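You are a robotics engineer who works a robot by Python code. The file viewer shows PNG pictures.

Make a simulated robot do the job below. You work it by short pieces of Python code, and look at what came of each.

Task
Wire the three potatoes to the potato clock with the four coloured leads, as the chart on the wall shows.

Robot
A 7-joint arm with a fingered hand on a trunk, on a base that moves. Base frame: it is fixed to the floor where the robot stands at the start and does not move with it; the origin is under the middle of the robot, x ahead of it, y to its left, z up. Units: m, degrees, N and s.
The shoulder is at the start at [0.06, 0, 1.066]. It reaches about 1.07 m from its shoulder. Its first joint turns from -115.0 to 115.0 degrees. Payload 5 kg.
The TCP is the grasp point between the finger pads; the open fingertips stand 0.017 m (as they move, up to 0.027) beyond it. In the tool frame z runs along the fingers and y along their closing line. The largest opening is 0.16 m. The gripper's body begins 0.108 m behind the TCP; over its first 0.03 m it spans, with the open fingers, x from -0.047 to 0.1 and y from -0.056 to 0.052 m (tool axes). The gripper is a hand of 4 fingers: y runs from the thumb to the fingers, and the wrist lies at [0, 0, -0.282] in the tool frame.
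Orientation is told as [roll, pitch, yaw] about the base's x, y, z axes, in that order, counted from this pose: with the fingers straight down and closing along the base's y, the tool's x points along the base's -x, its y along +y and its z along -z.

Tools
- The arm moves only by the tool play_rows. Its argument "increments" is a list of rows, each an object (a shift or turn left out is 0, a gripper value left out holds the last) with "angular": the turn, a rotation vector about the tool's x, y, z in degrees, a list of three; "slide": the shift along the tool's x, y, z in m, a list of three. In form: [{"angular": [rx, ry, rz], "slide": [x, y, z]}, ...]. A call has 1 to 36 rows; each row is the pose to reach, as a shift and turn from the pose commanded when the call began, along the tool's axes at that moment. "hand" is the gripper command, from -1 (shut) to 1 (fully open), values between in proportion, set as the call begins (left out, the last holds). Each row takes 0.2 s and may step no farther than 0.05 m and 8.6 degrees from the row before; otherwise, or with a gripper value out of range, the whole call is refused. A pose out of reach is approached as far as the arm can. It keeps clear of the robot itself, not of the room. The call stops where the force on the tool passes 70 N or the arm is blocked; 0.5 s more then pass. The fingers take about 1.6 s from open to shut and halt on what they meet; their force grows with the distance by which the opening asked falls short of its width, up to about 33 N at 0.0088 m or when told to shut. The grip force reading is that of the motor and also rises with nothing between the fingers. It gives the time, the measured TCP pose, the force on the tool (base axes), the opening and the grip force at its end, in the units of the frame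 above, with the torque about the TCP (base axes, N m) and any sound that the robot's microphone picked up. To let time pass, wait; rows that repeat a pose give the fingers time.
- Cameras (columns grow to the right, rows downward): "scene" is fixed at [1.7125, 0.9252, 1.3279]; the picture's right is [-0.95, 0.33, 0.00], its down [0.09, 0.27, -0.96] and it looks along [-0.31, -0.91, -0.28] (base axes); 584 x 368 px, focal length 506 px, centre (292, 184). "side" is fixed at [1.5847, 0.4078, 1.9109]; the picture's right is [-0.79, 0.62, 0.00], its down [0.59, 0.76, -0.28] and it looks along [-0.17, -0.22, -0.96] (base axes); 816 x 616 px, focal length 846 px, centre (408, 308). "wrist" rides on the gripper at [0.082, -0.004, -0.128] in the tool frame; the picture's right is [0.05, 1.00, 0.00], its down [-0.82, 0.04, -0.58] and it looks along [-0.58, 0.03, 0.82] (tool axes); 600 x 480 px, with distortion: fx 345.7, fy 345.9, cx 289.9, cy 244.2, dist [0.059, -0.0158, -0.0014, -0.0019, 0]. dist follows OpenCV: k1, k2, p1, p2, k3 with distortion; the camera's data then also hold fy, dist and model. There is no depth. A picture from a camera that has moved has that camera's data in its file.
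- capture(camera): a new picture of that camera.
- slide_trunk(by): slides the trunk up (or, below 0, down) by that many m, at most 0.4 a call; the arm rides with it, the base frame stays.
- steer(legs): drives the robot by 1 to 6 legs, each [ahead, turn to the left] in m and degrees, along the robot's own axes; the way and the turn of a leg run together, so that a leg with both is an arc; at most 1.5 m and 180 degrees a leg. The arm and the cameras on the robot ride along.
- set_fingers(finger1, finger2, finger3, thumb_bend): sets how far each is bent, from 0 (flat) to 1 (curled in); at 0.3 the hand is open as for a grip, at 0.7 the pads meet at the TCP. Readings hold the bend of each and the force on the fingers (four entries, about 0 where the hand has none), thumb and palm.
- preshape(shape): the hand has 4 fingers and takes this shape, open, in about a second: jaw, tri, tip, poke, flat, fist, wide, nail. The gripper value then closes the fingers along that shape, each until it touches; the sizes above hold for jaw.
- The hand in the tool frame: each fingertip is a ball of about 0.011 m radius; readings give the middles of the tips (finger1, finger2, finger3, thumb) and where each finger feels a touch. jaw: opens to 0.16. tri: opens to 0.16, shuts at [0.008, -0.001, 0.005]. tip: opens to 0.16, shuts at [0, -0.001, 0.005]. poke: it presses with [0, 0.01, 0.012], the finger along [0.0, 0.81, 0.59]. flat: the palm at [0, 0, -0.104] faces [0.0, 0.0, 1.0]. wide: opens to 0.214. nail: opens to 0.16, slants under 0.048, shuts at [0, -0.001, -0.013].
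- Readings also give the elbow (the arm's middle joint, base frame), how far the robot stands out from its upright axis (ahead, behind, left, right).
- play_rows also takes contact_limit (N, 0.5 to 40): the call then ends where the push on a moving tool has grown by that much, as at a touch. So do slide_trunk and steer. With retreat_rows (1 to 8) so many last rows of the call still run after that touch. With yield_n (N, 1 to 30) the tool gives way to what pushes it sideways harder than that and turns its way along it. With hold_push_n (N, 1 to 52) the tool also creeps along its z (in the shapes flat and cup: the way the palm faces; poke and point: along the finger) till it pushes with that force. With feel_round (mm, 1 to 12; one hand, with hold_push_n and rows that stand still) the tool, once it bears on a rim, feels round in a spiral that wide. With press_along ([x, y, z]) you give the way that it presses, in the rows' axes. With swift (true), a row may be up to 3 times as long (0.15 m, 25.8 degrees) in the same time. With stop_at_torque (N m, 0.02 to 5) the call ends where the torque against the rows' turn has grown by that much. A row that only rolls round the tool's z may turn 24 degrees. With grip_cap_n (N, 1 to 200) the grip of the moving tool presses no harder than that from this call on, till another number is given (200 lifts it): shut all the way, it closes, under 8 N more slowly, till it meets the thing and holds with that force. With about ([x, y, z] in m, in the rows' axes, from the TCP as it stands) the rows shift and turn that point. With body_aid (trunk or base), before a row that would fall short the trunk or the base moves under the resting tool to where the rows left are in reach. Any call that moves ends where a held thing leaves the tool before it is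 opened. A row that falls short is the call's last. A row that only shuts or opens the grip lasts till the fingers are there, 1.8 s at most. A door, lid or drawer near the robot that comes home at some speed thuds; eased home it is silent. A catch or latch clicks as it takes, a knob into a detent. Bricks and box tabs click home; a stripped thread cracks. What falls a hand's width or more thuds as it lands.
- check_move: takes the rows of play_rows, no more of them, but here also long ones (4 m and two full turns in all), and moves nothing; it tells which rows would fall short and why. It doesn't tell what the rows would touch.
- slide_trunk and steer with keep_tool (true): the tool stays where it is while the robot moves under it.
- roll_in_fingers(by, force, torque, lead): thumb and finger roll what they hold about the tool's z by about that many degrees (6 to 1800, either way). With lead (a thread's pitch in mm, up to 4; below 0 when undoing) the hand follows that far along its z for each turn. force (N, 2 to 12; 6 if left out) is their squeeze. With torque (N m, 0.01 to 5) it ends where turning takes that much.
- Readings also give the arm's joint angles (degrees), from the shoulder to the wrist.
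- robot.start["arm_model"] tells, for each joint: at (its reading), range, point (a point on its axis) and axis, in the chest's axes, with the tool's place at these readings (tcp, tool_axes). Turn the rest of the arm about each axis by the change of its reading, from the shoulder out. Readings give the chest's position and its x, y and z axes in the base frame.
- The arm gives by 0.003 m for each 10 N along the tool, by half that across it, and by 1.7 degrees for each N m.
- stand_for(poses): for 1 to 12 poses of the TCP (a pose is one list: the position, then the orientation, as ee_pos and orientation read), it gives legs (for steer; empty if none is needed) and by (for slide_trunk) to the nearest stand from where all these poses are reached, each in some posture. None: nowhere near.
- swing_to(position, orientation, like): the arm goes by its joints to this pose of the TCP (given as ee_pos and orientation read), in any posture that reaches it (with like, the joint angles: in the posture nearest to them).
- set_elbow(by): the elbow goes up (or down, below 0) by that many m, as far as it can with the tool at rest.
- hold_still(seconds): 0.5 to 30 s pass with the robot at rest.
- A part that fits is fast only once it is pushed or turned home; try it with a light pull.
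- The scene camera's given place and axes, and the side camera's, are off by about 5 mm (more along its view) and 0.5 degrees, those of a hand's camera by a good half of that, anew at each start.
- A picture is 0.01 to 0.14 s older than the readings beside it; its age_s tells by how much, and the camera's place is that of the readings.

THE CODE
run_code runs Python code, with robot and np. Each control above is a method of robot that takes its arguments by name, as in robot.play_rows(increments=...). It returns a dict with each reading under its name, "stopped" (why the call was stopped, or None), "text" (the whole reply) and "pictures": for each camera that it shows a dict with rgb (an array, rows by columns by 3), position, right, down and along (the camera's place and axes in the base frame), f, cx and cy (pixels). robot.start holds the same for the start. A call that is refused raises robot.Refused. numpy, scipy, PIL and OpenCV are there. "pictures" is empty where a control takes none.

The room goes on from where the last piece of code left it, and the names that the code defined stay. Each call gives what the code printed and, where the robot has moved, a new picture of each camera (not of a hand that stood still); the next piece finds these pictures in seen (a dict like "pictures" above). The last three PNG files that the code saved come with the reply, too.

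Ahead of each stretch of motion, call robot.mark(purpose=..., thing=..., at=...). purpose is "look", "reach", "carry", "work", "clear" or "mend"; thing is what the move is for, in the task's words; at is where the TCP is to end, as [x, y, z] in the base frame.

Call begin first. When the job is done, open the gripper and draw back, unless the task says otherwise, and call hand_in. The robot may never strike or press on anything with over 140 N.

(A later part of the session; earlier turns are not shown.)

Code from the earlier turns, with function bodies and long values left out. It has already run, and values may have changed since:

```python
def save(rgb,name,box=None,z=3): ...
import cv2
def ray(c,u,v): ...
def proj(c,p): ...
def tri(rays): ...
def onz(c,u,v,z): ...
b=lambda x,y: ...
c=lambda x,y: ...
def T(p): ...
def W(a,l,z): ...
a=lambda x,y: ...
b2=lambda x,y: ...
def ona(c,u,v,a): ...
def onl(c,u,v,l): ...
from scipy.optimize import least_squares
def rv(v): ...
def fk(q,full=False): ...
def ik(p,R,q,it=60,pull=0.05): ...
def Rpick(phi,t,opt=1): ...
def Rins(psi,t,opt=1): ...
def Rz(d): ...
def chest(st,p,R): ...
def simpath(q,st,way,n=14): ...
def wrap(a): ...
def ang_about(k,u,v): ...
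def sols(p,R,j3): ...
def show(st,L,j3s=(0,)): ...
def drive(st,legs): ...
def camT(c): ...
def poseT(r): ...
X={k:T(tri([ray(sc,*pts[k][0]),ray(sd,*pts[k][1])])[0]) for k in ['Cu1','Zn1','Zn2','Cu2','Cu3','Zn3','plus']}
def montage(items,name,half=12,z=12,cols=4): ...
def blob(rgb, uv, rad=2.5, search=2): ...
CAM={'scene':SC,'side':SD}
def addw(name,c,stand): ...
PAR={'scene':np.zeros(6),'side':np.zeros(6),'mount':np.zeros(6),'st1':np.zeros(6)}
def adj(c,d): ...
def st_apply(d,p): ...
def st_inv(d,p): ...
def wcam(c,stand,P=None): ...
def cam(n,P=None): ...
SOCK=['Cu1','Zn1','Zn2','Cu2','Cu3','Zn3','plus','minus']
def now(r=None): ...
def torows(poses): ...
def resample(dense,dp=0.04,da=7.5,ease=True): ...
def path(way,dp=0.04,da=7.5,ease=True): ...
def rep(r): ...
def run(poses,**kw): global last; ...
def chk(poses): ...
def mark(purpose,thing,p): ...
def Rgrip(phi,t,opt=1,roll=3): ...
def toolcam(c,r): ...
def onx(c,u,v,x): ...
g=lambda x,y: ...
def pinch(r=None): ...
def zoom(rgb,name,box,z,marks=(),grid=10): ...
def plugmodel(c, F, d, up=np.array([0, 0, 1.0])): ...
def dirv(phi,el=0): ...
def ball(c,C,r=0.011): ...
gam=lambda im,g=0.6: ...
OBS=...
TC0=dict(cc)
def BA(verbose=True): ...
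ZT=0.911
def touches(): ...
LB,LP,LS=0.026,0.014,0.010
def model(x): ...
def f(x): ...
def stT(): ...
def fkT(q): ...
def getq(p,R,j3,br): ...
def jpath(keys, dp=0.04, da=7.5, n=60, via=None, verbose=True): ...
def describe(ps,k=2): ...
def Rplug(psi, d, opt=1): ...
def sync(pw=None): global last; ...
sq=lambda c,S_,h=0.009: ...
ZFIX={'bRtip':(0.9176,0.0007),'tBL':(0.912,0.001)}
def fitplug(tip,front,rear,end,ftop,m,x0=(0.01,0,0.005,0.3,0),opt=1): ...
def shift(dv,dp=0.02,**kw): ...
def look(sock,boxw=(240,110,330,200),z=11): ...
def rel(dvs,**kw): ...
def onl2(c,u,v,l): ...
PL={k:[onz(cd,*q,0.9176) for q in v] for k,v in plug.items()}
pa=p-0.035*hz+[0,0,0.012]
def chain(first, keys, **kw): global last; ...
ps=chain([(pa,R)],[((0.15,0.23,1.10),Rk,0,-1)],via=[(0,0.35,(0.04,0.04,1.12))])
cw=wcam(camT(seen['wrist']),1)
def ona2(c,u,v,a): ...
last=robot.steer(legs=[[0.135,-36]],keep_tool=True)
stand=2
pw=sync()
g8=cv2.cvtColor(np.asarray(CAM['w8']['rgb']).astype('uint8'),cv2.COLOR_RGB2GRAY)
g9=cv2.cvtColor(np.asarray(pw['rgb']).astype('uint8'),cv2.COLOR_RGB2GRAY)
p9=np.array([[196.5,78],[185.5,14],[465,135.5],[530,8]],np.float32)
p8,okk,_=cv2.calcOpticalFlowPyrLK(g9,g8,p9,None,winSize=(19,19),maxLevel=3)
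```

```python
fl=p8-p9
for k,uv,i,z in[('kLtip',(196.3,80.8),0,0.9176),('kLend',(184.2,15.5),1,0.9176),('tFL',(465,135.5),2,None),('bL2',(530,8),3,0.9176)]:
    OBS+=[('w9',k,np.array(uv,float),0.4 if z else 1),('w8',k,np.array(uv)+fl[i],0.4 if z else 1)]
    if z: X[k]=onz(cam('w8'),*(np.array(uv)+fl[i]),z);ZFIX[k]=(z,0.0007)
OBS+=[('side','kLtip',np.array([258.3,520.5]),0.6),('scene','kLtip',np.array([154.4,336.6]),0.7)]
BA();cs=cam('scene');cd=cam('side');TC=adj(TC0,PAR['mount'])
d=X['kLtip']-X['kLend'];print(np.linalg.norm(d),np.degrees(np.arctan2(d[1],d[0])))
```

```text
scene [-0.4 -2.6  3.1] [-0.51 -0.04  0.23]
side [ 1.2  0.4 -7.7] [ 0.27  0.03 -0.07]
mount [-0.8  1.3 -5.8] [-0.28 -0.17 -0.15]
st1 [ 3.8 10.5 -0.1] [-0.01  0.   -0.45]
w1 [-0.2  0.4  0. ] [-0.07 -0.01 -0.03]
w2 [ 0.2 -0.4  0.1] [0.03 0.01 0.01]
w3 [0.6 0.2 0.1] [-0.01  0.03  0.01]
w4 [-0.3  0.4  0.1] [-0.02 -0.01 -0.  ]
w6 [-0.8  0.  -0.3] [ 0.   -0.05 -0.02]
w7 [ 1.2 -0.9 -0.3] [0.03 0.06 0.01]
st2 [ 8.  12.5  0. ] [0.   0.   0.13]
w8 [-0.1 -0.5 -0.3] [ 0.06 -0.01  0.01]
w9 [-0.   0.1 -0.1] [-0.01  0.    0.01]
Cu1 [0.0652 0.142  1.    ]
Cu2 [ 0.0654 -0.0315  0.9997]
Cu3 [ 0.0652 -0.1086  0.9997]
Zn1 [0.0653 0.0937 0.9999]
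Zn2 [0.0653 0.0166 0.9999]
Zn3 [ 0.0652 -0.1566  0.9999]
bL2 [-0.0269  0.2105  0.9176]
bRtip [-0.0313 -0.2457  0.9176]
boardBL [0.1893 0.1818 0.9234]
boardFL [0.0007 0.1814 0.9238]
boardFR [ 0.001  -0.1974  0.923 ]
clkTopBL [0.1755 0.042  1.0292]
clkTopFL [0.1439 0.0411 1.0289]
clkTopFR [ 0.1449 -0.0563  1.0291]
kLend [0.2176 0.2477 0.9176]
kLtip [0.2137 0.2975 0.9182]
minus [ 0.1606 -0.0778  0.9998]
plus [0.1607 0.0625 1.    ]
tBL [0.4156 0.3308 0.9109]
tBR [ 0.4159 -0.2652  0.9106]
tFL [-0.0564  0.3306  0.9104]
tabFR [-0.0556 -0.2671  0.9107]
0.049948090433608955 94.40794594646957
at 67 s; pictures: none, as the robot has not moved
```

```python
def gripat(tip,phi,t=24,opt=1,roll=4.5,back=0.029,h=0.003):
    R=Rgrip(phi,t,opt,roll);G=np.array([tip[0],tip[1],ZT+h])-back*dirv(phi);return G-R@np.array([0,-0.002,0]),R
ZT=0.912
pg,Rg=gripat(X['kLtip'],94.4,24,-1)
ps=path([(pg+[-0.008,-0.006,0.07],Rg),(pg+[0,0,0.016],Rg)],dp=0.035);chk(ps)
mark('reach','left plug of the black lead',pg)
r=run(ps,hand=-0.7)
pw=sync();cw=wcam(camT(pw),stand);print(now()[0]-pg)
zoom(gam(pw['rgb']),'a.png',(235,150,345,270),9,plugmodel(cw,X['kLtip']-LP*dirv(94.4),dirv(94.4)))
```

```text
8 every row is in reach
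fingertips at the last pose, as now bent (base frame): [[1.547, 0.312, 0.941], [1.638, 0.262, 0.945], [1.584, 0.351, 0.968], [1.671, 0.228, 0.943]]
stop None | p [0.2144 0.268  0.9324] | F [-0.5081  0.1784 -0.3   ] | w 0.0249 g 0.0 | ff [0.1, 0.0, 0.1, 0.0, 0.1, 0.0] | q [-17.0, 53.1, 8.9, 88.1, -141.7, -53.4, -2.3]
   tips [[0.0296, 0.1222, -0.0128], [0.0005, 0.0225, -0.012], [-0.0302, 0.125, -0.0151], [0.0007, -0.0254, -0.0141]] {"joints allow a turn about the tool's z of": [190.0, -180.0]}
[-0.0012 -0.      0.0159]
at 69 s; pictures: scene, wrist, side, a.png
```

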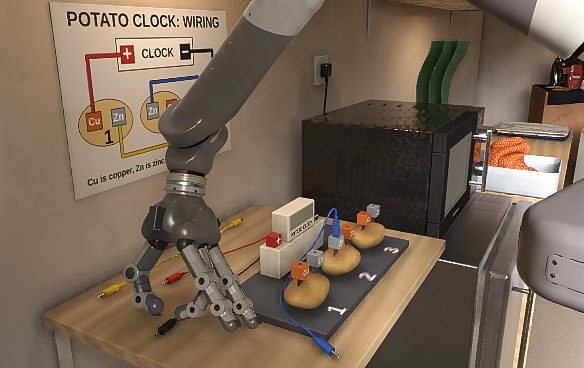

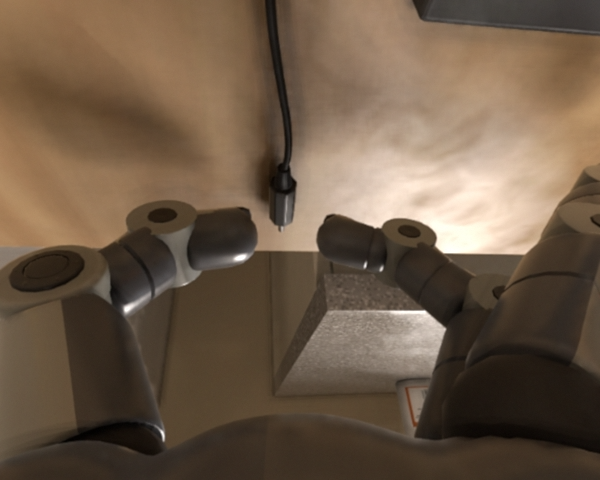

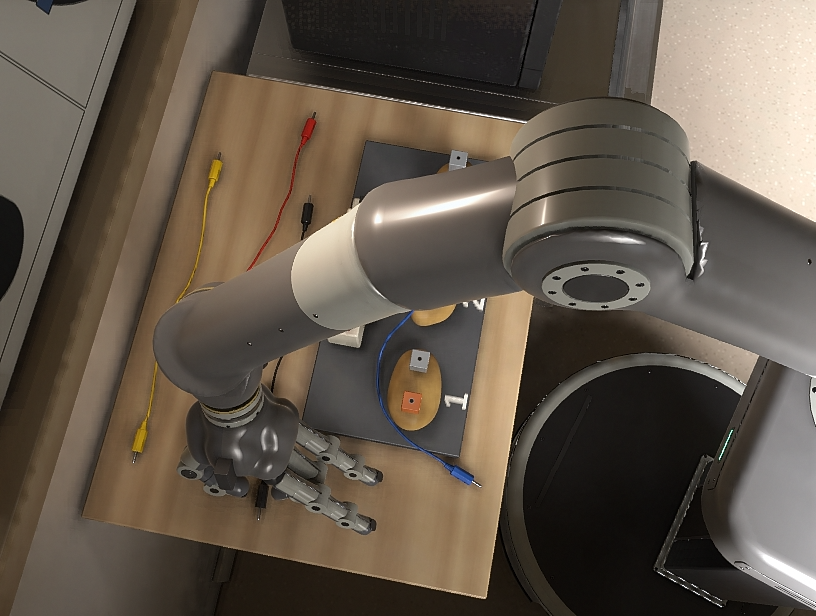

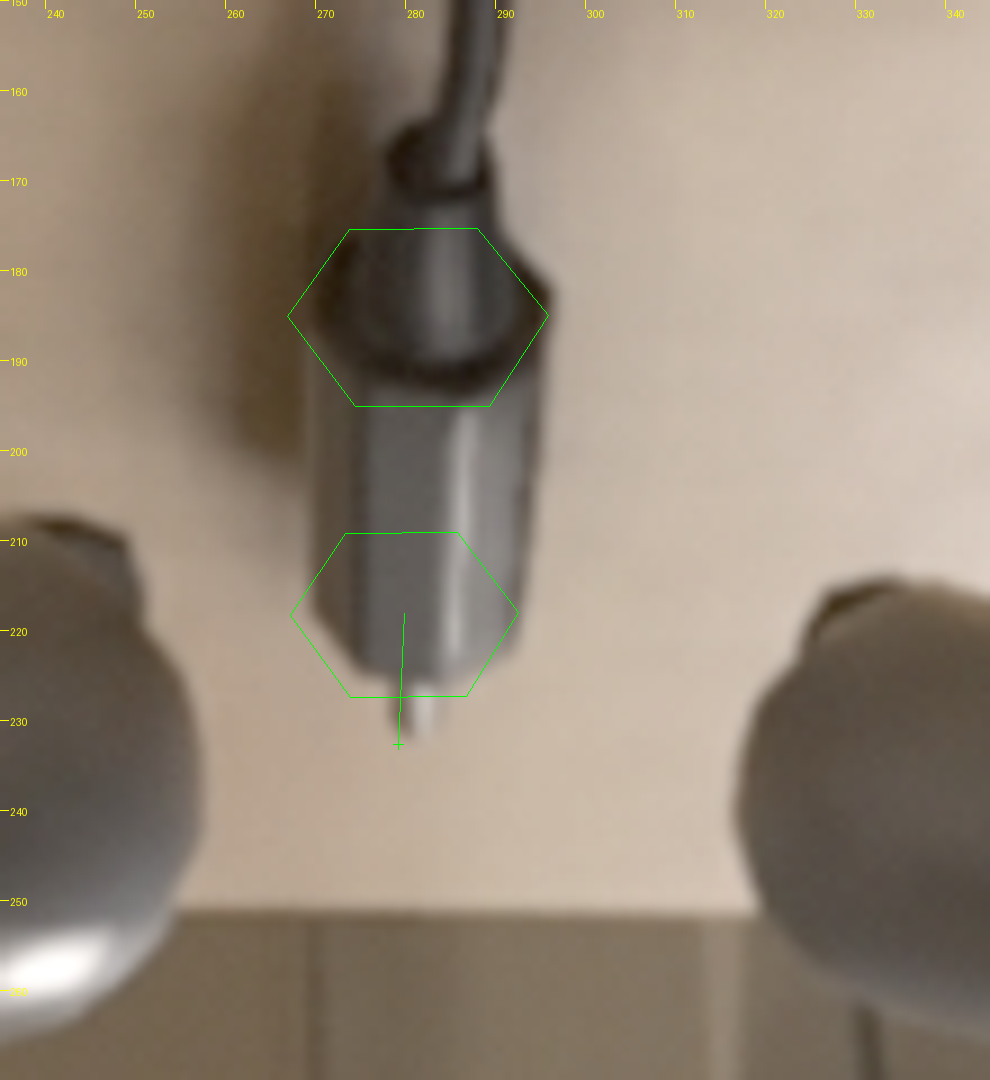

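```python
r=rel([(0.0005,0,-h) for h in (0.005,0.01,0.013,0.015,0.0165,0.018,0.0195)],contact_limit=2)
pw=sync();print(now()[0]-pg,touches())
zoom(gam(pw['rgb']),'a.png',(235,170,345,290),8)
```

```text
stop stopped in row 7: the force on the tool changed by as much as was asked; the commanded pose now lies on the row's line, as far along as the tool got | p [0.2125 0.2678 0.914 ] | F [-0.3765  0.329   1.2   ] | w 0.0248 g 0.1 | ff [0.1, 0.0, 0.0, 0.0, 0.9, 0.1] | q [-17.2, 54.9, 8.6, 87.5, -141.6, -51.9, -3.6]
   tips [[0.0296, 0.1222, -0.0128], [0.0005, 0.0225, -0.012], [-0.0302, 0.125, -0.0151], [0.0007, -0.0254, -0.0141]] {'touch': [None, None, None, [0.0073, -0.0262, -0.0022]], "joints allow a turn about the tool's z of": [190.0, -180.0], 'stopped in row 7': "the force on the tool changed by as much as was asked; the commanded pose now lies on the row's line, as far along as the tool got"}
[-0.0006 -0.001  -0.0011] [None, None, None, array([0.24  , 0.2619, 0.9111])]
at 71 s; pictures: scene, wrist, side, a.png
```

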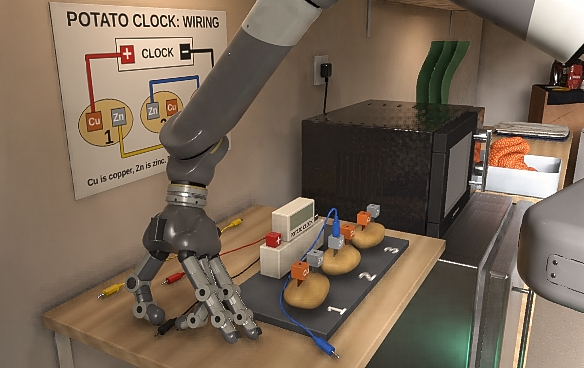

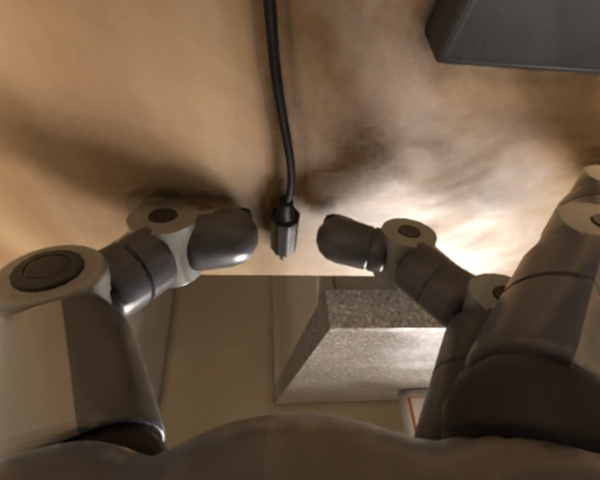

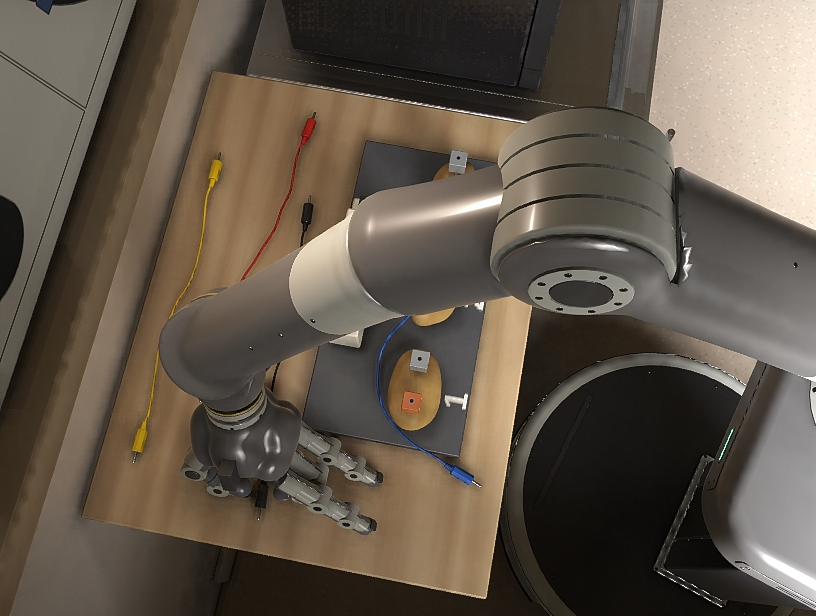

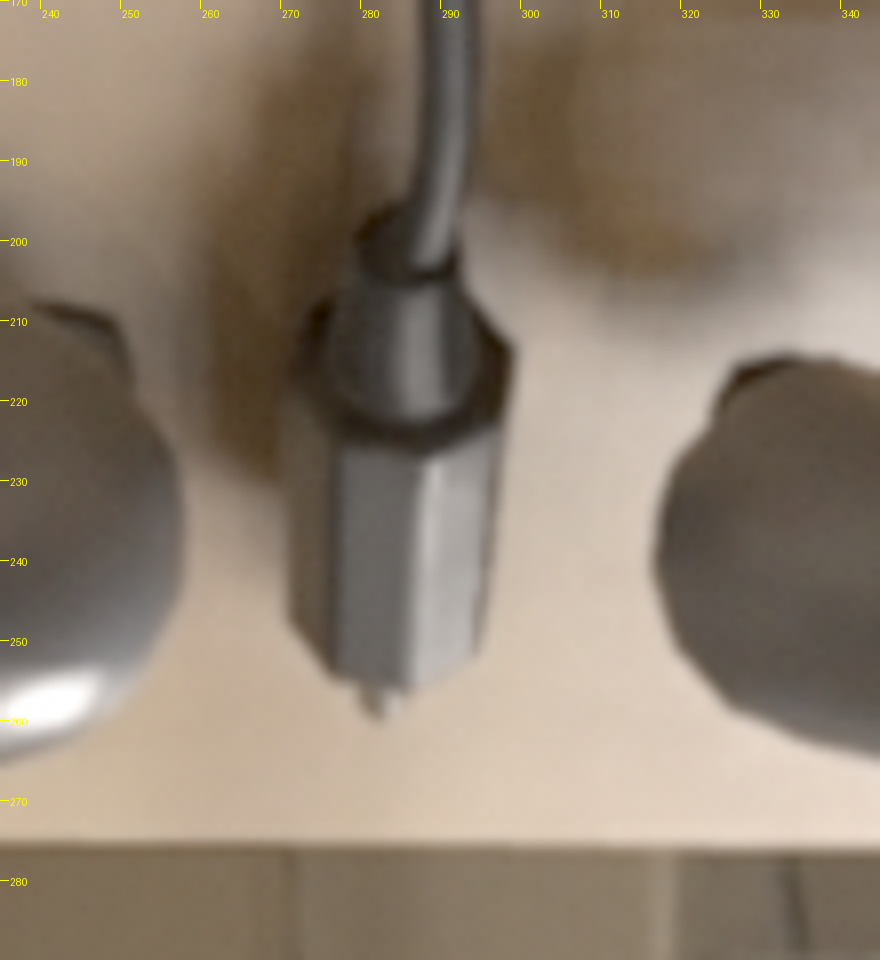

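```python
r=rel([(0,0,0.0005)],hand=-1,grip_cap_n=10)
mark('carry','left plug of the black lead',now()[0]+[0,0,0.025])
r=rel([(0,0,h) for h in (0.0007,0.0015,0.003,0.006,0.012,0.019,0.025)])
pw=sync();print(touches())
zoom(gam(pw['rgb']),'a.png',(235,170,345,290),8)
```

```text
stop None | p [0.2133 0.2681 0.916 ] | F [-0.3575  0.0468  0.9   ] | w 0.0039 g 7.8 | ff [1.4, 6.0, 0.0, 0.0, 6.0, 0.0] | q [-17.3, 54.8, 8.5, 87.4, -141.5, -52.3, -3.3]
   tips [[0.0291, 0.1183, -0.0095], [-0.0007, 0.0108, -0.0113], [-0.0301, 0.1144, -0.007], [-0.0001, -0.0172, -0.0136]] {'touch': [[0.0346, 0.1168, -0.001], [-0.0015, 0.0042, -0.0034], None, [-0.0013, -0.0076, -0.0024]], "joints allow a turn about the tool's z of": [190.0, -180.0]}
stop None | p [0.2135 0.2682 0.9394] | F [-0.0848  0.2069 -0.5   ] | w 0.003 g 4.4 | ff [0.1, 4.5, 0.0, 0.0, 4.5, 0.1] | q [-17.5, 52.2, 8.3, 88.2, -141.0, -54.2, -2.0]
   tips [[0.0301, 0.1103, -0.0029], [-0.0007, 0.0108, -0.0113], [-0.0299, 0.1006, 0.0014], [-0.0002, -0.0173, -0.0123]] {'touch': [None, [-0.0014, 0.0032, -0.0016], None, [-0.0008, -0.0084, -0.0019]], "joints allow a turn about the tool's z of": [180.0, -180.0]}
[None, array([0.2123, 0.2679, 0.9415]), None, array([0.2238, 0.2682, 0.9406])]
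at 75 s; pictures: scene, wrist, side, a.png
```

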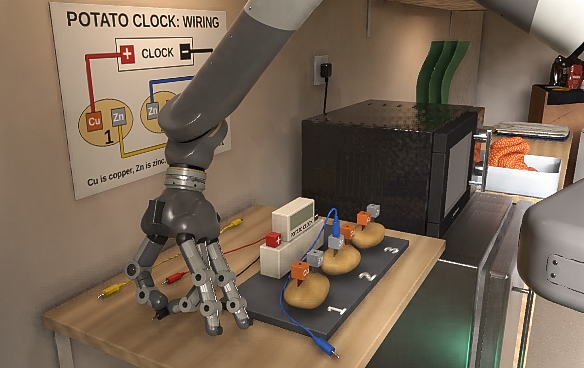

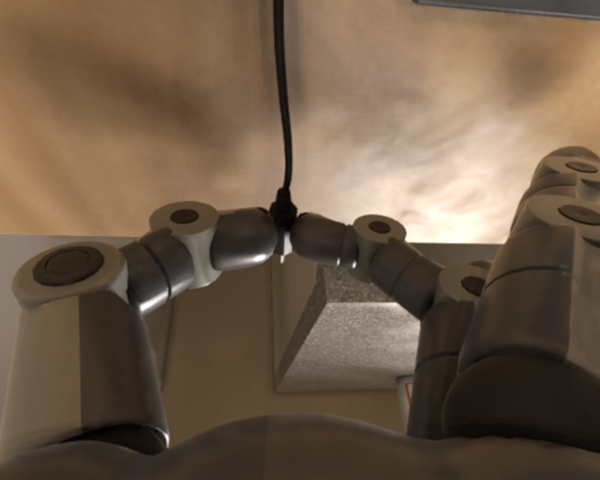

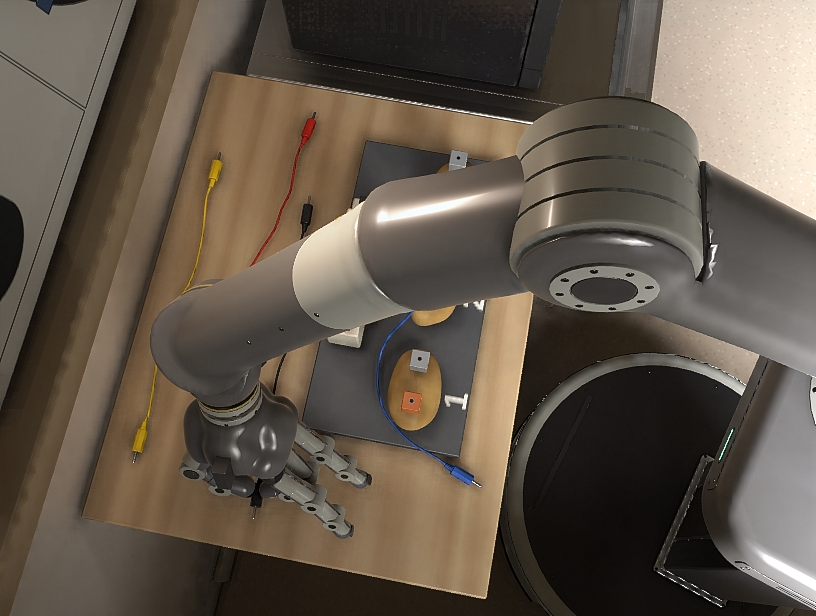

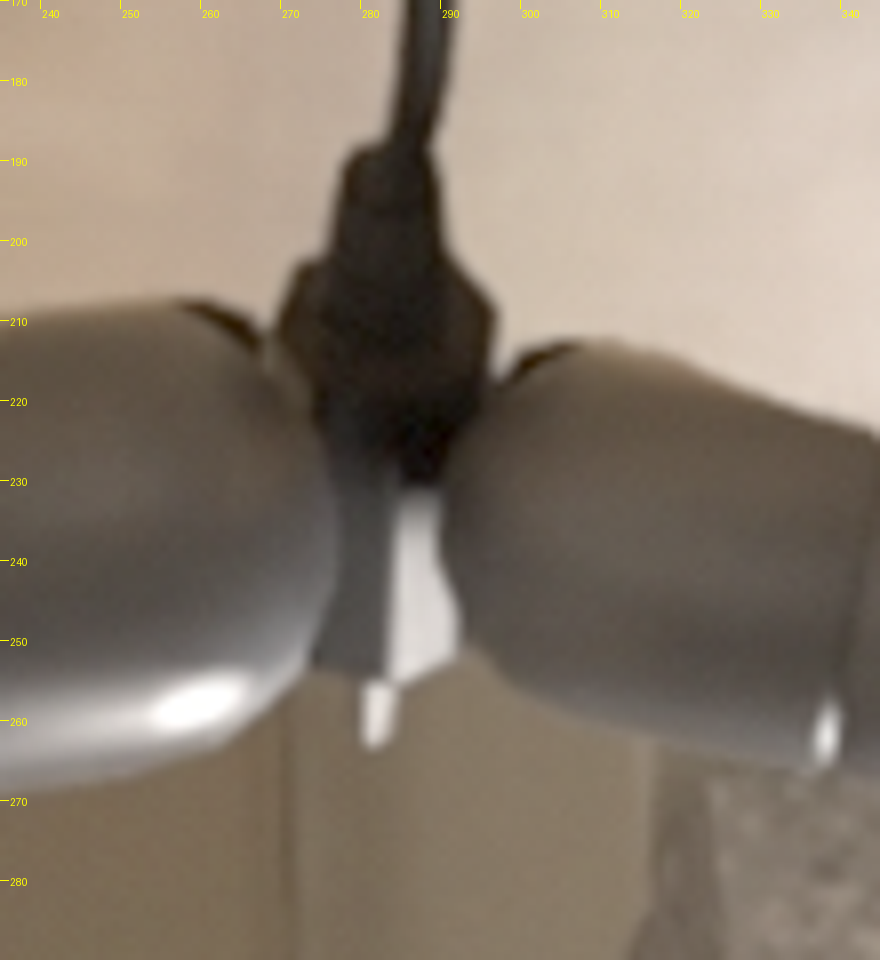

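```python
def fitB(tipc,end,m,th0=0.3):
    def model(x):
        d=np.array([-np.cos(x[3]),x[4],np.sin(x[3])]);return x[:3],d/np.linalg.norm(d)
    def f(x):
        F,d=model(x);return np.r_[np.cross(m-F,d)/0.0008,(x[3]-th0)/0.15,proj(TC,F+(LP-0.00175)*d)-tipc,proj(TC,F-(LB+LS)*d)-end]
    s=least_squares(f,[-0.015,0,0.003,0.3,0]);F,d=model(s.x);print('F',F,'d',d,'theta %.1f'%np.degrees(s.x[3]),np.round(s.fun,1));return F,d
mid=lambda:(np.array(last['touch'][1])+last['touch'][3])/2
Fh,dh=fitB((281.5,259.7),(283.3,193),mid())
print('before lift');fitB((282.3,256.2),(285.5,200),np.array([-0.0008,-0.002,-0.0036]))
Rm=Rplug(57,dh,-1);hov=X['minus']+[0,0,0.04]-Rm@(Fh+LP*dh)
print(getq(hov,Rm,0,-1),getq(hov,Rm,15,-1))
```

```text
F [-0.015  -0.0026  0.0027] d [-0.9515  0.0152  0.3073] theta 17.9 [ 0.1  0.   0.2  0.1  0.1  0.   0.1 -0. ]
before lift
F [-0.0143 -0.0021  0.0027] d [-0.9074  0.0014  0.4203] theta 24.9 [ 0.1  0.   0.1  0.9  0.   0.1  0.  -0. ]
[ 28.4446  50.8788   0.      99.9037 -80.6673 -96.6123 149.0431] [ 40.1878  52.0927  15.      99.9027 -93.7863 -85.8207 148.5359]
at 75 s; pictures: none, as the robot has not moved
```

```python
def Rj7(p,psi,e,j3,br,j7):
    R=Rins(psi,e,-1);q=getq(p,R,j3,br);R2=R@rv(np.array([0,0,np.radians(wrap(j7-q[6]))]));q2=getq(p,R2,j3,br)
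    assert abs(wrap(q2[6]-j7))<1,q2
    return R2
pf=np.array([0.36,-0.245,1.265]);Rf=Rj7(pf,35,42,10,-1,125);print(getq(pf,Rf,10,-1),Rf@dh)
pm=np.array([0.245,-0.03,1.265]);Rmid=Rj7(pm,55,50,10,-1,75)
ps=jpath([(pm,Rmid,10,-1),(pf,Rf,10,-1)],via=[(0,0.3,(0.22,0.22,1.07)),(0,0.65,(0.232,0.11,1.19))],dp=0.032)
describe(ps);chk(ps)
```

```text
[  26.5034   50.9054   10.       49.0707 -115.5632  -82.5767  124.991 ] [ 0.6874 -0.6763 -0.2648]
miss 0.000 qmin [ -17.   24.    8.   49. -141.  -83.   -2.] qmax [  27.   53.   10.   95. -116.  -54.  125.] end [  27.   51.   10.   49. -116.  -83.  125.]
[0.216 0.265 0.95 ] z [-0.1   0.41 -0.91] x [ 0.01 -0.91 -0.41] low idle 0.936 cam 1.006
[0.217 0.251 1.001] z [-0.07  0.45 -0.89] x [-0.15 -0.89 -0.44] low idle 0.991 cam 1.053
[0.219 0.226 1.058] z [-0.03  0.5  -0.87] x [-0.35 -0.82 -0.46] low idle 1.055 cam 1.106
[0.223 0.193 1.11 ] z [ 0.03  0.53 -0.85] x [-0.54 -0.71 -0.46] low idle 1.114 cam 1.155
[0.228 0.151 1.156] z [ 0.1   0.55 -0.83] x [-0.7  -0.55 -0.46] low idle 1.167 cam 1.199
[0.233 0.103 1.195] z [ 0.18  0.56 -0.81] x [-0.83 -0.36 -0.43] low idle 1.215 cam 1.239
[0.237 0.053 1.232] z [ 0.26  0.55 -0.79] x [-0.9  -0.15 -0.4 ] low idle 1.259 cam 1.277
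[ 0.241 -0.002  1.26 ] z [ 0.34  0.53 -0.77] x [-0.93  0.08 -0.35] low idle 1.296 cam 1.308
[ 0.251 -0.058  1.265] z [ 0.39  0.52 -0.76] x [-0.91  0.31 -0.26] low idle 1.312 cam 1.321
[ 0.273 -0.115  1.265] z [ 0.45  0.51 -0.74] x [-0.84  0.53 -0.15] low idle 1.322 cam 1.330
[ 0.304 -0.169  1.265] z [ 0.51  0.48 -0.71] x [-0.72  0.69 -0.05] low idle 1.330 cam 1.337
[ 0.34  -0.219  1.265] z [ 0.57  0.45 -0.69] x [-0.59  0.81  0.04] low idle 1.333 cam 1.343
[ 0.36  -0.245  1.265] z [ 0.61  0.43 -0.67] x [-0.52  0.85  0.07] low idle 1.333 cam 1.345
25 every row is in reach
fingertips at the last pose, as now bent (base frame): [[1.442, -0.194, 1.353], [1.365, -0.196, 1.283], [1.421, -0.25, 1.34], [1.346, -0.189, 1.264]]
at 75 s; pictures: scene, wrist, side
```

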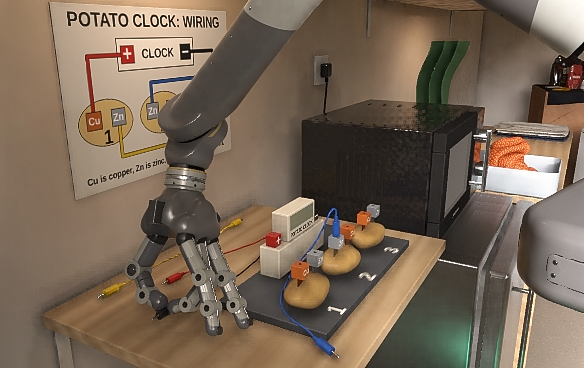

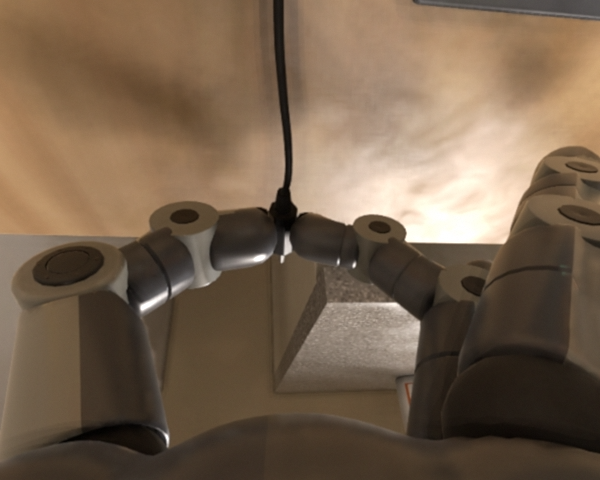

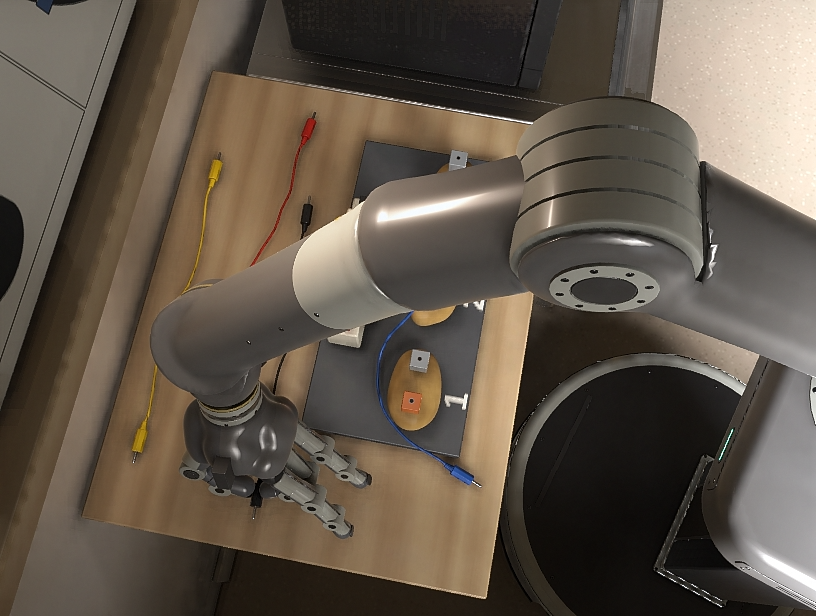

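```python
pf=np.array([0.383,-0.262,1.272]);Rf=Rj7(pf,30,42,10,-1,125);print(getq(pf,Rf,10,-1))
pm=np.array([0.255,-0.04,1.28]);Rmid=Rj7(pm,55,50,10,-1,75)
ps=jpath([(pm,Rmid,10,-1),(pf,Rf,10,-1)],via=[(0,0.3,(0.222,0.215,1.08)),(0,0.65,(0.24,0.1,1.2))],dp=0.03)
chk(ps)
mark('carry','black lead',pf)
r=run(ps,hand=-1,grip_cap_n=200)
```

```text
[  25.4246   53.7356   10.       42.8183 -118.1426  -80.5861  124.991 ]
miss 0.000 qmin [ -17.   26.    8.   43. -141.  -81.   -2.] qmax [  26.   54.   10.   92. -118.  -54.  125.] end [  25.   54.   10.   43. -118.  -81.  125.]
27 every row is in reach
fingertips at the last pose, as now bent (base frame): [[1.446, -0.218, 1.359], [1.368, -0.223, 1.29], [1.423, -0.274, 1.349], [1.348, -0.217, 1.271]]
stop stopped in row 27: the force on the tool passed its limit at 73 N (the readings are from after the stop); the commanded pose is now the measured one | p [ 0.3473 -0.2555  1.2786] | F [-13.1415  -0.6009  -1.6   ] | w 0.0 g 32.9 | ff [0.0, 27.6, 12.2, 0.1, 28.2, 0.0] | q [21.1, 47.2, -5.4, 54.9, -99.3, -83.8, 108.2]
   tips [[0.0294, 0.0973, 0.0036], [-0.0007, 0.0108, -0.0113], [-0.0298, 0.0855, 0.0083], [0.0003, -0.0171, -0.0123]] {'touch': [None, [0.0009, 0.0034, -0.0013], [-0.0355, 0.0944, 0.0167], [0.0015, -0.0092, -0.0012]], "joints allow a turn about the tool's z of": [60.0, -280.0], 'stops so far': '1, the hardest at 73 N', 'stopped in row 27': 'the force on the tool passed its limit at 73 N (the readings are from after the stop); the commanded pose is now the measured one'}
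at 82 s; hardest force stop 73 N; pictures: scene, wrist, side
```

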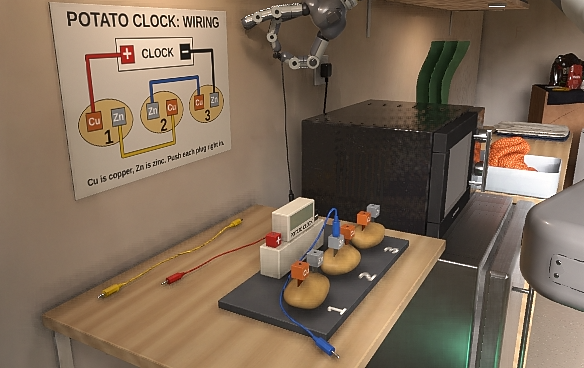

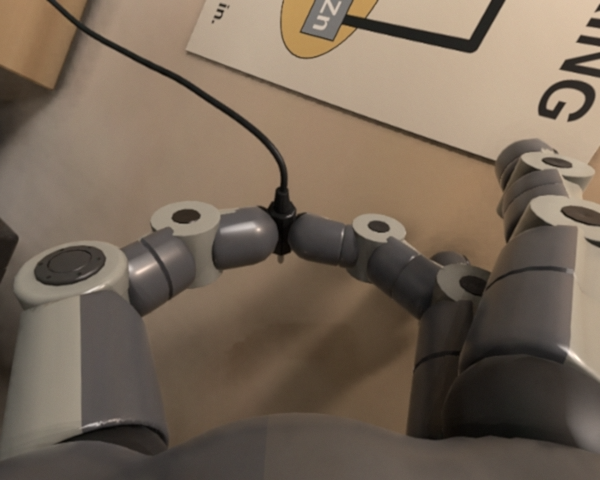

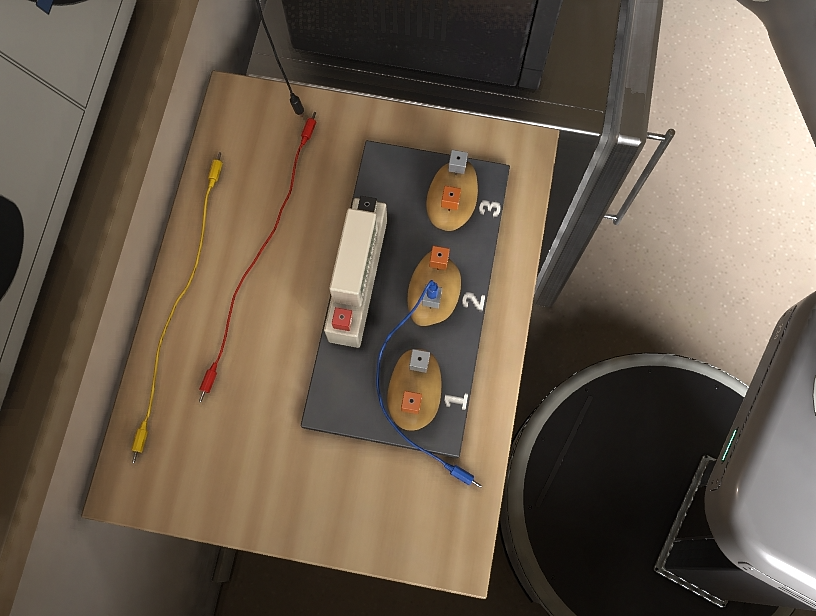

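```python
print(touches());p,R=now();print([p+R@np.array(t) for t in last['fingertips']])
cw=wcam(camT(seen['wrist']),2);addw('w10',seen['wrist'],2)
print('chart corner',tri([ray(cw,185,51),ray(cs,231,148.5)]))
mark('mend','black lead',p+[-0.02,0,0])
r=rel([(-0.004,0,0),(-0.011,0,0),(-0.017,0,0),(-0.02,0,0)])
pw=sync()
zoom(gam(pw['rgb']),'a.png',(235,170,345,290),8)
```

```text
[None, array([ 0.3475, -0.2538,  1.282 ]), array([ 0.424 , -0.2378,  1.3439]), array([ 0.3412, -0.2586,  1.2722])]
[array([ 0.379 , -0.1894,  1.3492]), array([ 0.3454, -0.2561,  1.2941]), array([ 0.4109, -0.2403,  1.3418]), array([ 0.3308, -0.2674,  1.2731])]
chart corner (array([ 0.4209, -0.1779,  1.0701]), [0.002513878656877152, 0.002513878656877117])
stop None | p [ 0.3313 -0.2512  1.2788] | F [-0.3582  1.1098 -0.2   ] | w 0.0005 g 14.3 | ff [0.0, 14.3, 0.0, 0.1, 14.8, 0.0] | q [21.0, 44.2, -6.2, 59.6, -99.8, -83.7, 107.5]
   tips [[0.0301, 0.0927, 0.0055], [-0.0007, 0.0108, -0.0113], [-0.03, 0.0926, 0.0054], [0.0003, -0.0171, -0.0123]] {'touch': [None, [0.002, 0.004, -0.0005], None, [0.0017, -0.009, -0.001]], "joints allow a turn about the tool's z of": [60.0, -280.0], 'stops so far': '1, the hardest at 73 N'}
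at 83 s; pictures: scene, wrist, side, a.png
```

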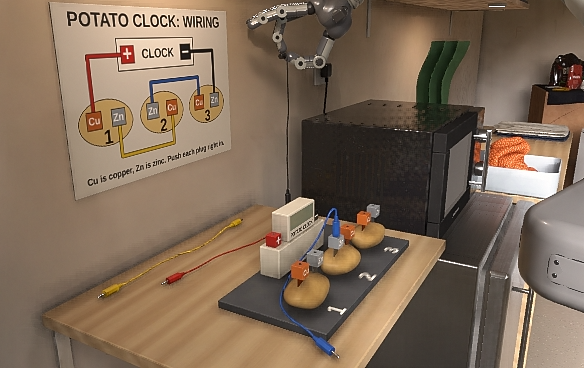

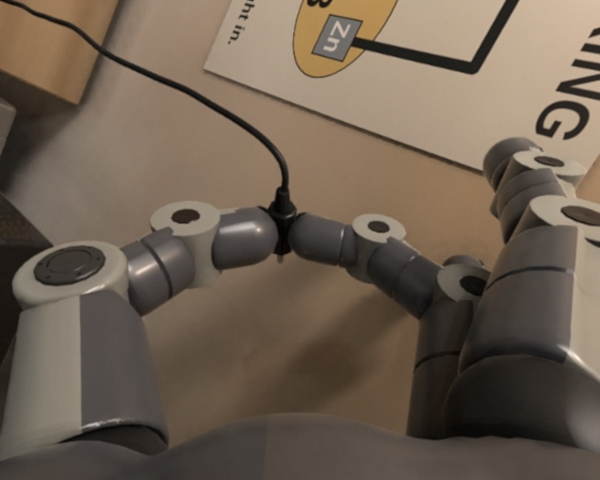

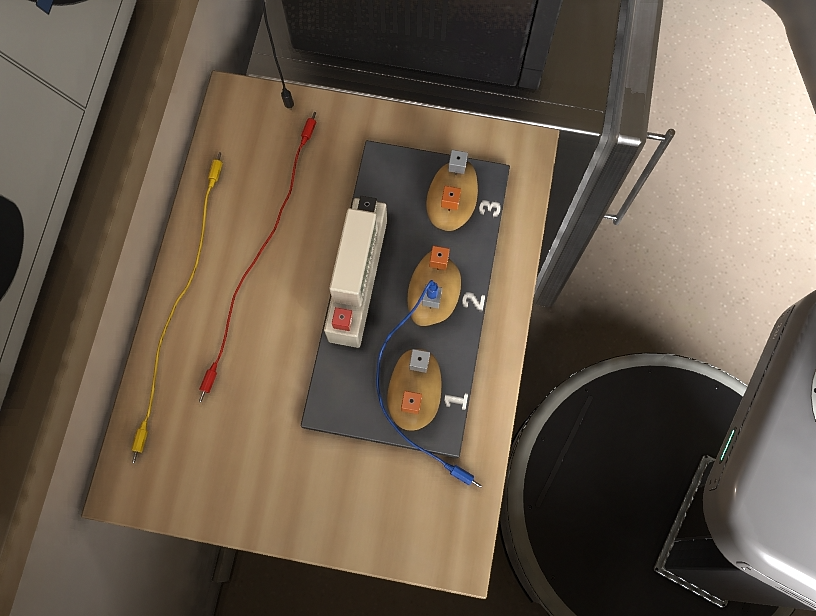

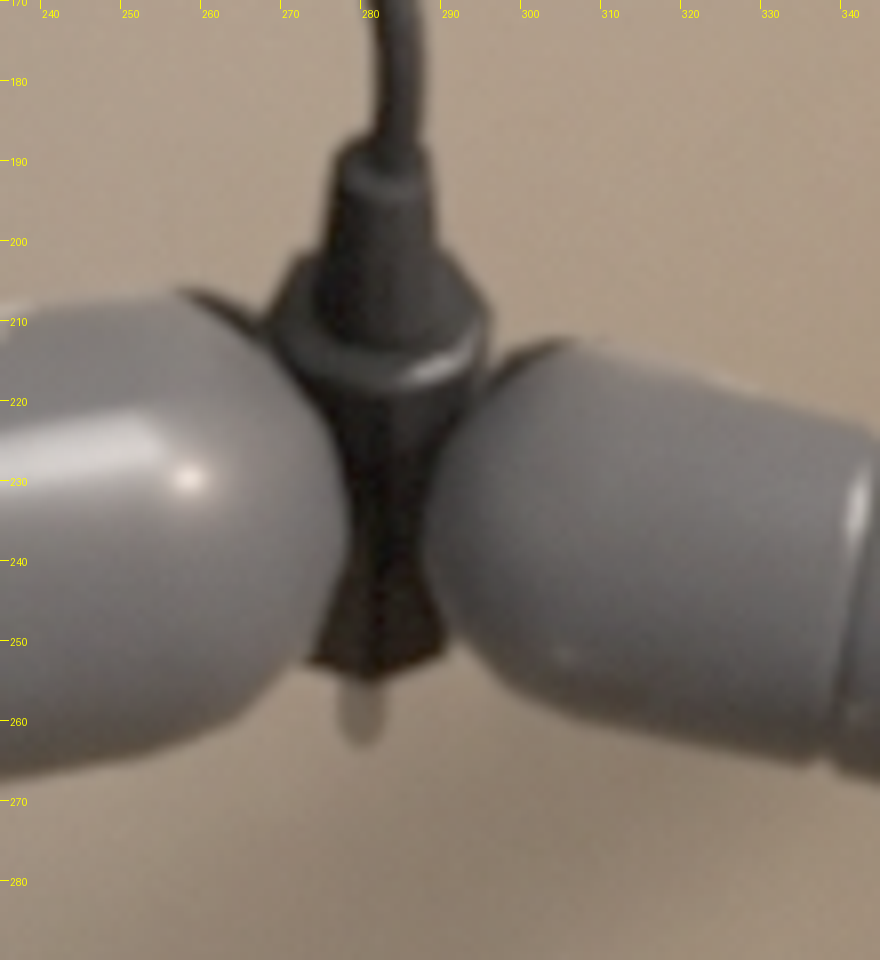

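```python
def seg(a,b,ra,rb,n,nm): return [(np.array(a)*(1-s)+np.array(b)*s,ra*(1-s)+rb*s,nm) for s in np.linspace(0,1,n)]
def handmodel(state):
    o=1.0 if state=='open' else 0.0;H=[]
    th=[(0,-0.018-0.0075*o,-0.0135),(0,-0.040-0.007*o,-0.017),(0,-0.068-0.006*o,-0.05),(0,-0.035,-0.11)];rr=[.0125,.0135,.015,.016]
    for i in range(3):H+=seg(th[i],th[i+1],rr[i],rr[i+1],2+2*i,'thumb')
    f2=[(0,0.011+0.011*o,-0.0115),(0,0.035+0.009*o,-0.0155),(0,0.06+0.005*o,-0.05),(0,0.03,-0.11)];rr=[.011,.012,.013,.014]
    for i in range(3):H+=seg(f2[i],f2[i+1],rr[i],rr[i+1],2+2*i,'f2')
    idl=[(0.122,-0.013),(0.107,-0.029),(0.08,-0.058),(0.03,-0.11)] if o else [(0.093,0.005),(0.084,-0.016),(0.066,-0.052),(0.03,-0.11)]
    for sx in(0.03,-0.03):
        for i in range(3):H+=seg((sx,*idl[i]),(sx,*idl[i+1]),rr[i],rr[i+1],2+2*i,'idle')
    H+=[(np.array(c_),r_,n_) for c_,r_,n_ in[((0,0,-0.138),.053,'body'),((-0.048,0,-0.15),.02,'body'),((0.085,-0.004,-0.125),.021,'cam'),((0.06,0,-0.135),.016,'cam'),((0,0,-0.2),.04,'wrist'),((0,0,-0.245),.047,'wrist'),((0,0,-0.282),.056,'wrist')]]
    return np.array([h[0] for h in H]),np.array([h[1] for h in H]),[h[2] for h in H]
HM={s:handmodel(s) for s in('open','shut')}
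INS={'Zn2'}
def env():
    B={'table':((-0.056,-0.266,0.88),(0.416,0.331,0.912)),'board':((0.001,-0.197,0.9),(0.189,0.182,0.924)),'clock':((0.138,-0.099,0.9),(0.183,0.084,0.982)),'display':((0.143,-0.057,0.9),(0.177,0.043,1.03)),
    'wall':((0.42,-3,0),(1,3,3)),'microwave':((-0.025,-0.9,0.8),(0.35,-0.378,1.114)),'fridge':((-0.17,-0.9,0),(0.4,-0.29,0.86)),'counter':((-1,0.45,0),(0.17,1,0.91)),'shelf':((0.15,-3,1.5),(0.5,0.6,1.65))}
    for k in SOCK:
        B[k]=(X[k]+[-.009,-.009,-.019],X[k]+[.009,.009,0])
        if k in INS:B[k+'plug']=(X[k]+[-.006,-.006,0],X[k]+[.006,.006,0.037])
    return B
POT=[(np.array([0.065,l,0.946]),np.array([0.033,0.047,0.024])) for l in(0.118,-0.007,-0.132)]
def clear(ps,state,skip=(),thr=0.02):
    C,rr,nm=HM[state];B=env();best={}
    for i,(p,R) in enumerate(ps):
        Wd=C@R.T+p;D={}
        for k,(lo,hi) in B.items():
            if k in skip:continue
            q=np.maximum(np.array(lo)-Wd,Wd-np.array(hi));D[k]=np.linalg.norm(np.maximum(q,0),axis=1)+np.minimum(q.max(1),0)-rr
        for j,(c_,s_) in enumerate(POT):
            v=(Wd-c_)/s_;k0=np.linalg.norm(v,axis=1);D['potato%d'%(j+1)]=k0*(k0-1)/np.linalg.norm(v/s_,axis=1)-rr
        for k,d in D.items():
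            j=d.argmin()
            if d[j]<best.get(k,(thr,))[0]:best[k]=(d[j],nm[j],i)
    print('clearance mm:',{k:'%.0f %s@%d'%(v[0]*1000,v[1],v[2]) for k,v in sorted(best.items(),key=lambda t:t[1][0])})
cw=wcam(camT(pw),2)
print('shelf: bracket seen earlier would be at',1.10+0.0)
Fh,dh=fitB((280.2,259.7),(282.6,191.5),mid())
Rm=Rplug(57,dh,-1);seat=X['minus']-Rm@Fh
for h in(50,57,63):
    R_=Rplug(h,dh,-1);print(h,end=' ');clear([(X['minus']-R_@Fh,R_)],'shut');clear([(X['minus']-R_@Fh,R_)],'open')
for h,e in((5,20),(15,20),(5,10)):
    print(h,e,[np.round(getq(np.array([0.353,-0.24,1.245]),Rins(h,e,-1),j,-1)) for j in(-20,0,20)])
print(tri([ray(cs,288,196),ray(cd,288,98)]))
```

```text
shelf: bracket seen earlier would be at 1.1
F [-0.016  -0.0031  0.0044] d [-0.9598  0.0074  0.2804] theta 16.3 [ 0.2 -0.   0.8 -0.1  0.2 -0.   0.3  0. ]
50 clearance mm: {'Zn3': '4 body@0', 'display': '9 thumb@0', 'minus': '10 f2@0'}
clearance mm: {'Zn3': '4 body@0', 'display': '6 thumb@0', 'minus': '14 thumb@0'}
57 clearance mm: {'Zn3': '10 body@0', 'minus': '10 f2@0', 'display': '11 thumb@0', 'microwave': '15 wrist@0', 'Cu3': '20 thumb@0'}
clearance mm: {'display': '8 thumb@0', 'Zn3': '10 body@0', 'minus': '14 f2@0', 'microwave': '15 wrist@0', 'Cu3': '20 thumb@0'}
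63 clearance mm: {'microwave': '1 wrist@0', 'minus': '10 f2@0', 'display': '13 thumb@0', 'Zn3': '17 body@0', 'Cu3': '18 thumb@0'}
clearance mm: {'microwave': '1 wrist@0', 'display': '11 thumb@0', 'minus': '14 f2@0', 'Zn3': '17 body@0', 'Cu3': '18 thumb@0'}
5 20 [array([  6.,  36., -20.,  95., -54., -58., 161.]), array([ 21.,  34.,   0.,  95., -62., -48., 155.]), array([ 35.,  36.,  20.,  95., -70., -39., 149.])]
15 20 [array([ 10.,  40., -20.,  87., -59., -70., 170.]), array([ 23.,  39.,   0.,  87., -71., -60., 165.]), array([ 37.,  40.,  20.,  87., -84., -49., 162.])]
5 10 [array([  6.,  39., -20.,  98., -36., -70., 153.]), array([ 21.,  38.,   0.,  98., -44., -60., 144.]), array([ 37.,  39.,  20.,  98., -51., -50., 135.])]
(array([ 0.2931, -0.2146,  0.9668]), [0.0006930391842412563, 0.0006930391842412467])
at 83 s; pictures: none, as the robot has not moved
```

```python
_env=env
def env():
    B=_env();B['shelf']=((0.19,-3,1.53),(0.5,0.6,1.65));return B
K=np.array([0.353,-0.24,1.243]);RK=Rins(3,15,-1)
ps=jpath([(K,RK,0,-1)],via=[(0,0.45,(0.332,-0.247,1.268))],da=6);describe(ps,2);clear(ps,'shut',thr=0.05);chk(ps)
```

```text
miss 0.000 qmin [  20.   35.   -6.   59. -100.  -84.  108.] qmax [ 24.  44.   0.  98. -49. -52. 146.] end [ 20.  35.   0.  98. -49. -52. 146.]
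[ 0.33  -0.252  1.277] z [ 0.66  0.41 -0.64] x [-0.55  0.83 -0.04] low idle 1.349 cam 1.341
[ 0.33  -0.251  1.276] z [ 0.7   0.41 -0.58] x [-0.46  0.89  0.07] low idle 1.352 cam 1.346
[ 0.33  -0.25   1.274] z [ 0.76  0.41 -0.51] x [-0.34  0.91  0.22] low idle 1.348 cam 1.352
[ 0.331 -0.249  1.272] z [ 0.8   0.39 -0.45] x [-0.23  0.9   0.37] low idle 1.339 cam 1.358
[ 0.332 -0.248  1.269] z [ 0.84  0.36 -0.4 ] x [-0.11  0.85  0.52] low idle 1.326 cam 1.364
[ 0.333 -0.246  1.267] z [ 0.88  0.31 -0.36] x [-0.01  0.76  0.65] low idle 1.310 cam 1.370
[ 0.335 -0.245  1.263] z [ 0.91  0.26 -0.32] x [0.09 0.63 0.77] low idle 1.290 cam 1.374
[ 0.339 -0.244  1.258] z [ 0.93  0.21 -0.29] x [0.16 0.48 0.86] low idle 1.267 cam 1.376
[ 0.344 -0.242  1.253] z [ 0.95  0.14 -0.27] x [0.22 0.31 0.93] low idle 1.243 cam 1.375
[ 0.35  -0.241  1.247] z [ 0.96  0.08 -0.26] x [0.25 0.12 0.96] low idle 1.217 cam 1.371
[ 0.353 -0.24   1.243] z [ 0.96  0.05 -0.26] x [0.26 0.01 0.97] low idle 1.203 cam 1.368
clearance mm: {'wall': '12 idle@2', 'shelf': '31 wrist@0'}
21 every row is in reach
fingertips at the last pose, as now bent (base frame): [[1.309, -0.262, 1.272], [1.351, -0.188, 1.247], [1.297, -0.251, 1.214], [1.37, -0.167, 1.247]]
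at 84 s; pictures: scene, wrist, side
```

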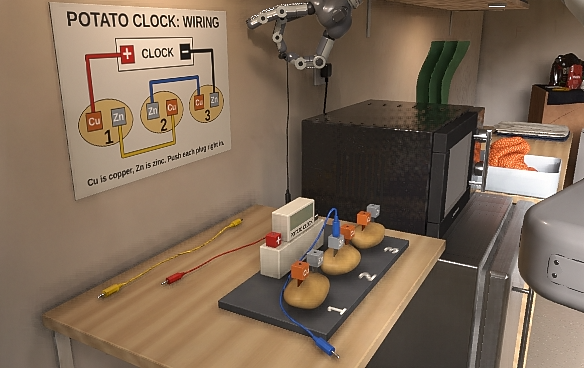

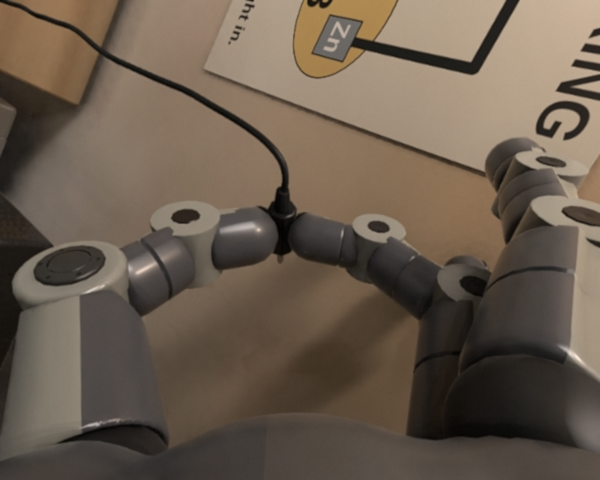

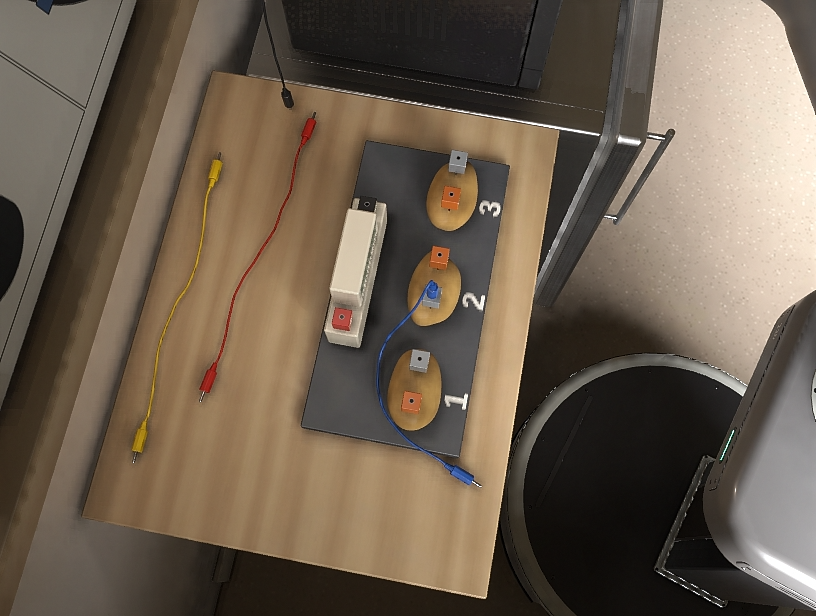

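```python
K=np.array([0.350,-0.24,1.245]);RK=Rins(0,25,-1)
ps=jpath([(K,RK,0,-1)],via=[(0,0.4,(0.328,-0.247,1.27))],da=6.5);clear(ps,'shut',thr=0.05);chk(ps)
mark('carry','black lead',K)
r=run(ps);pw=sync()
```

```text
miss 0.000 qmin [  18.   31.   -6.   59. -100.  -84.  108.] qmax [ 23.  44.   0.  97. -67. -38. 158.] end [ 18.  31.   0.  97. -67. -38. 158.]
clearance mm: {'wall': '11 idle@2', 'shelf': '30 wrist@0'}
20 every row is in reach
fingertips at the last pose, as now bent (base frame): [[1.306, -0.26, 1.271], [1.35, -0.185, 1.251], [1.289, -0.241, 1.217], [1.37, -0.165, 1.252]]
stop None | p [ 0.35   -0.2382  1.2462] | F [ 0.5834 -0.2442  0.    ] | w 0.0 g 14.4 | ff [0.0, 22.9, 0.0, 0.0, 24.1, 0.0] | q [17.8, 31.1, -0.6, 96.8, -67.2, -38.4, 157.6]
   tips [[0.0297, 0.0941, 0.0052], [-0.0004, 0.0103, -0.0115], [-0.0297, 0.0942, 0.0054], [0.0003, -0.0171, -0.0123]] {'touch': [None, [0.0019, 0.0031, -0.0017], None, [0.0005, -0.0093, -0.0005]], "joints allow a turn about the tool's z of": [20.0, -360.0], 'stops so far': '1, the hardest at 73 N'}
at 88 s; pictures: scene, wrist, side
```

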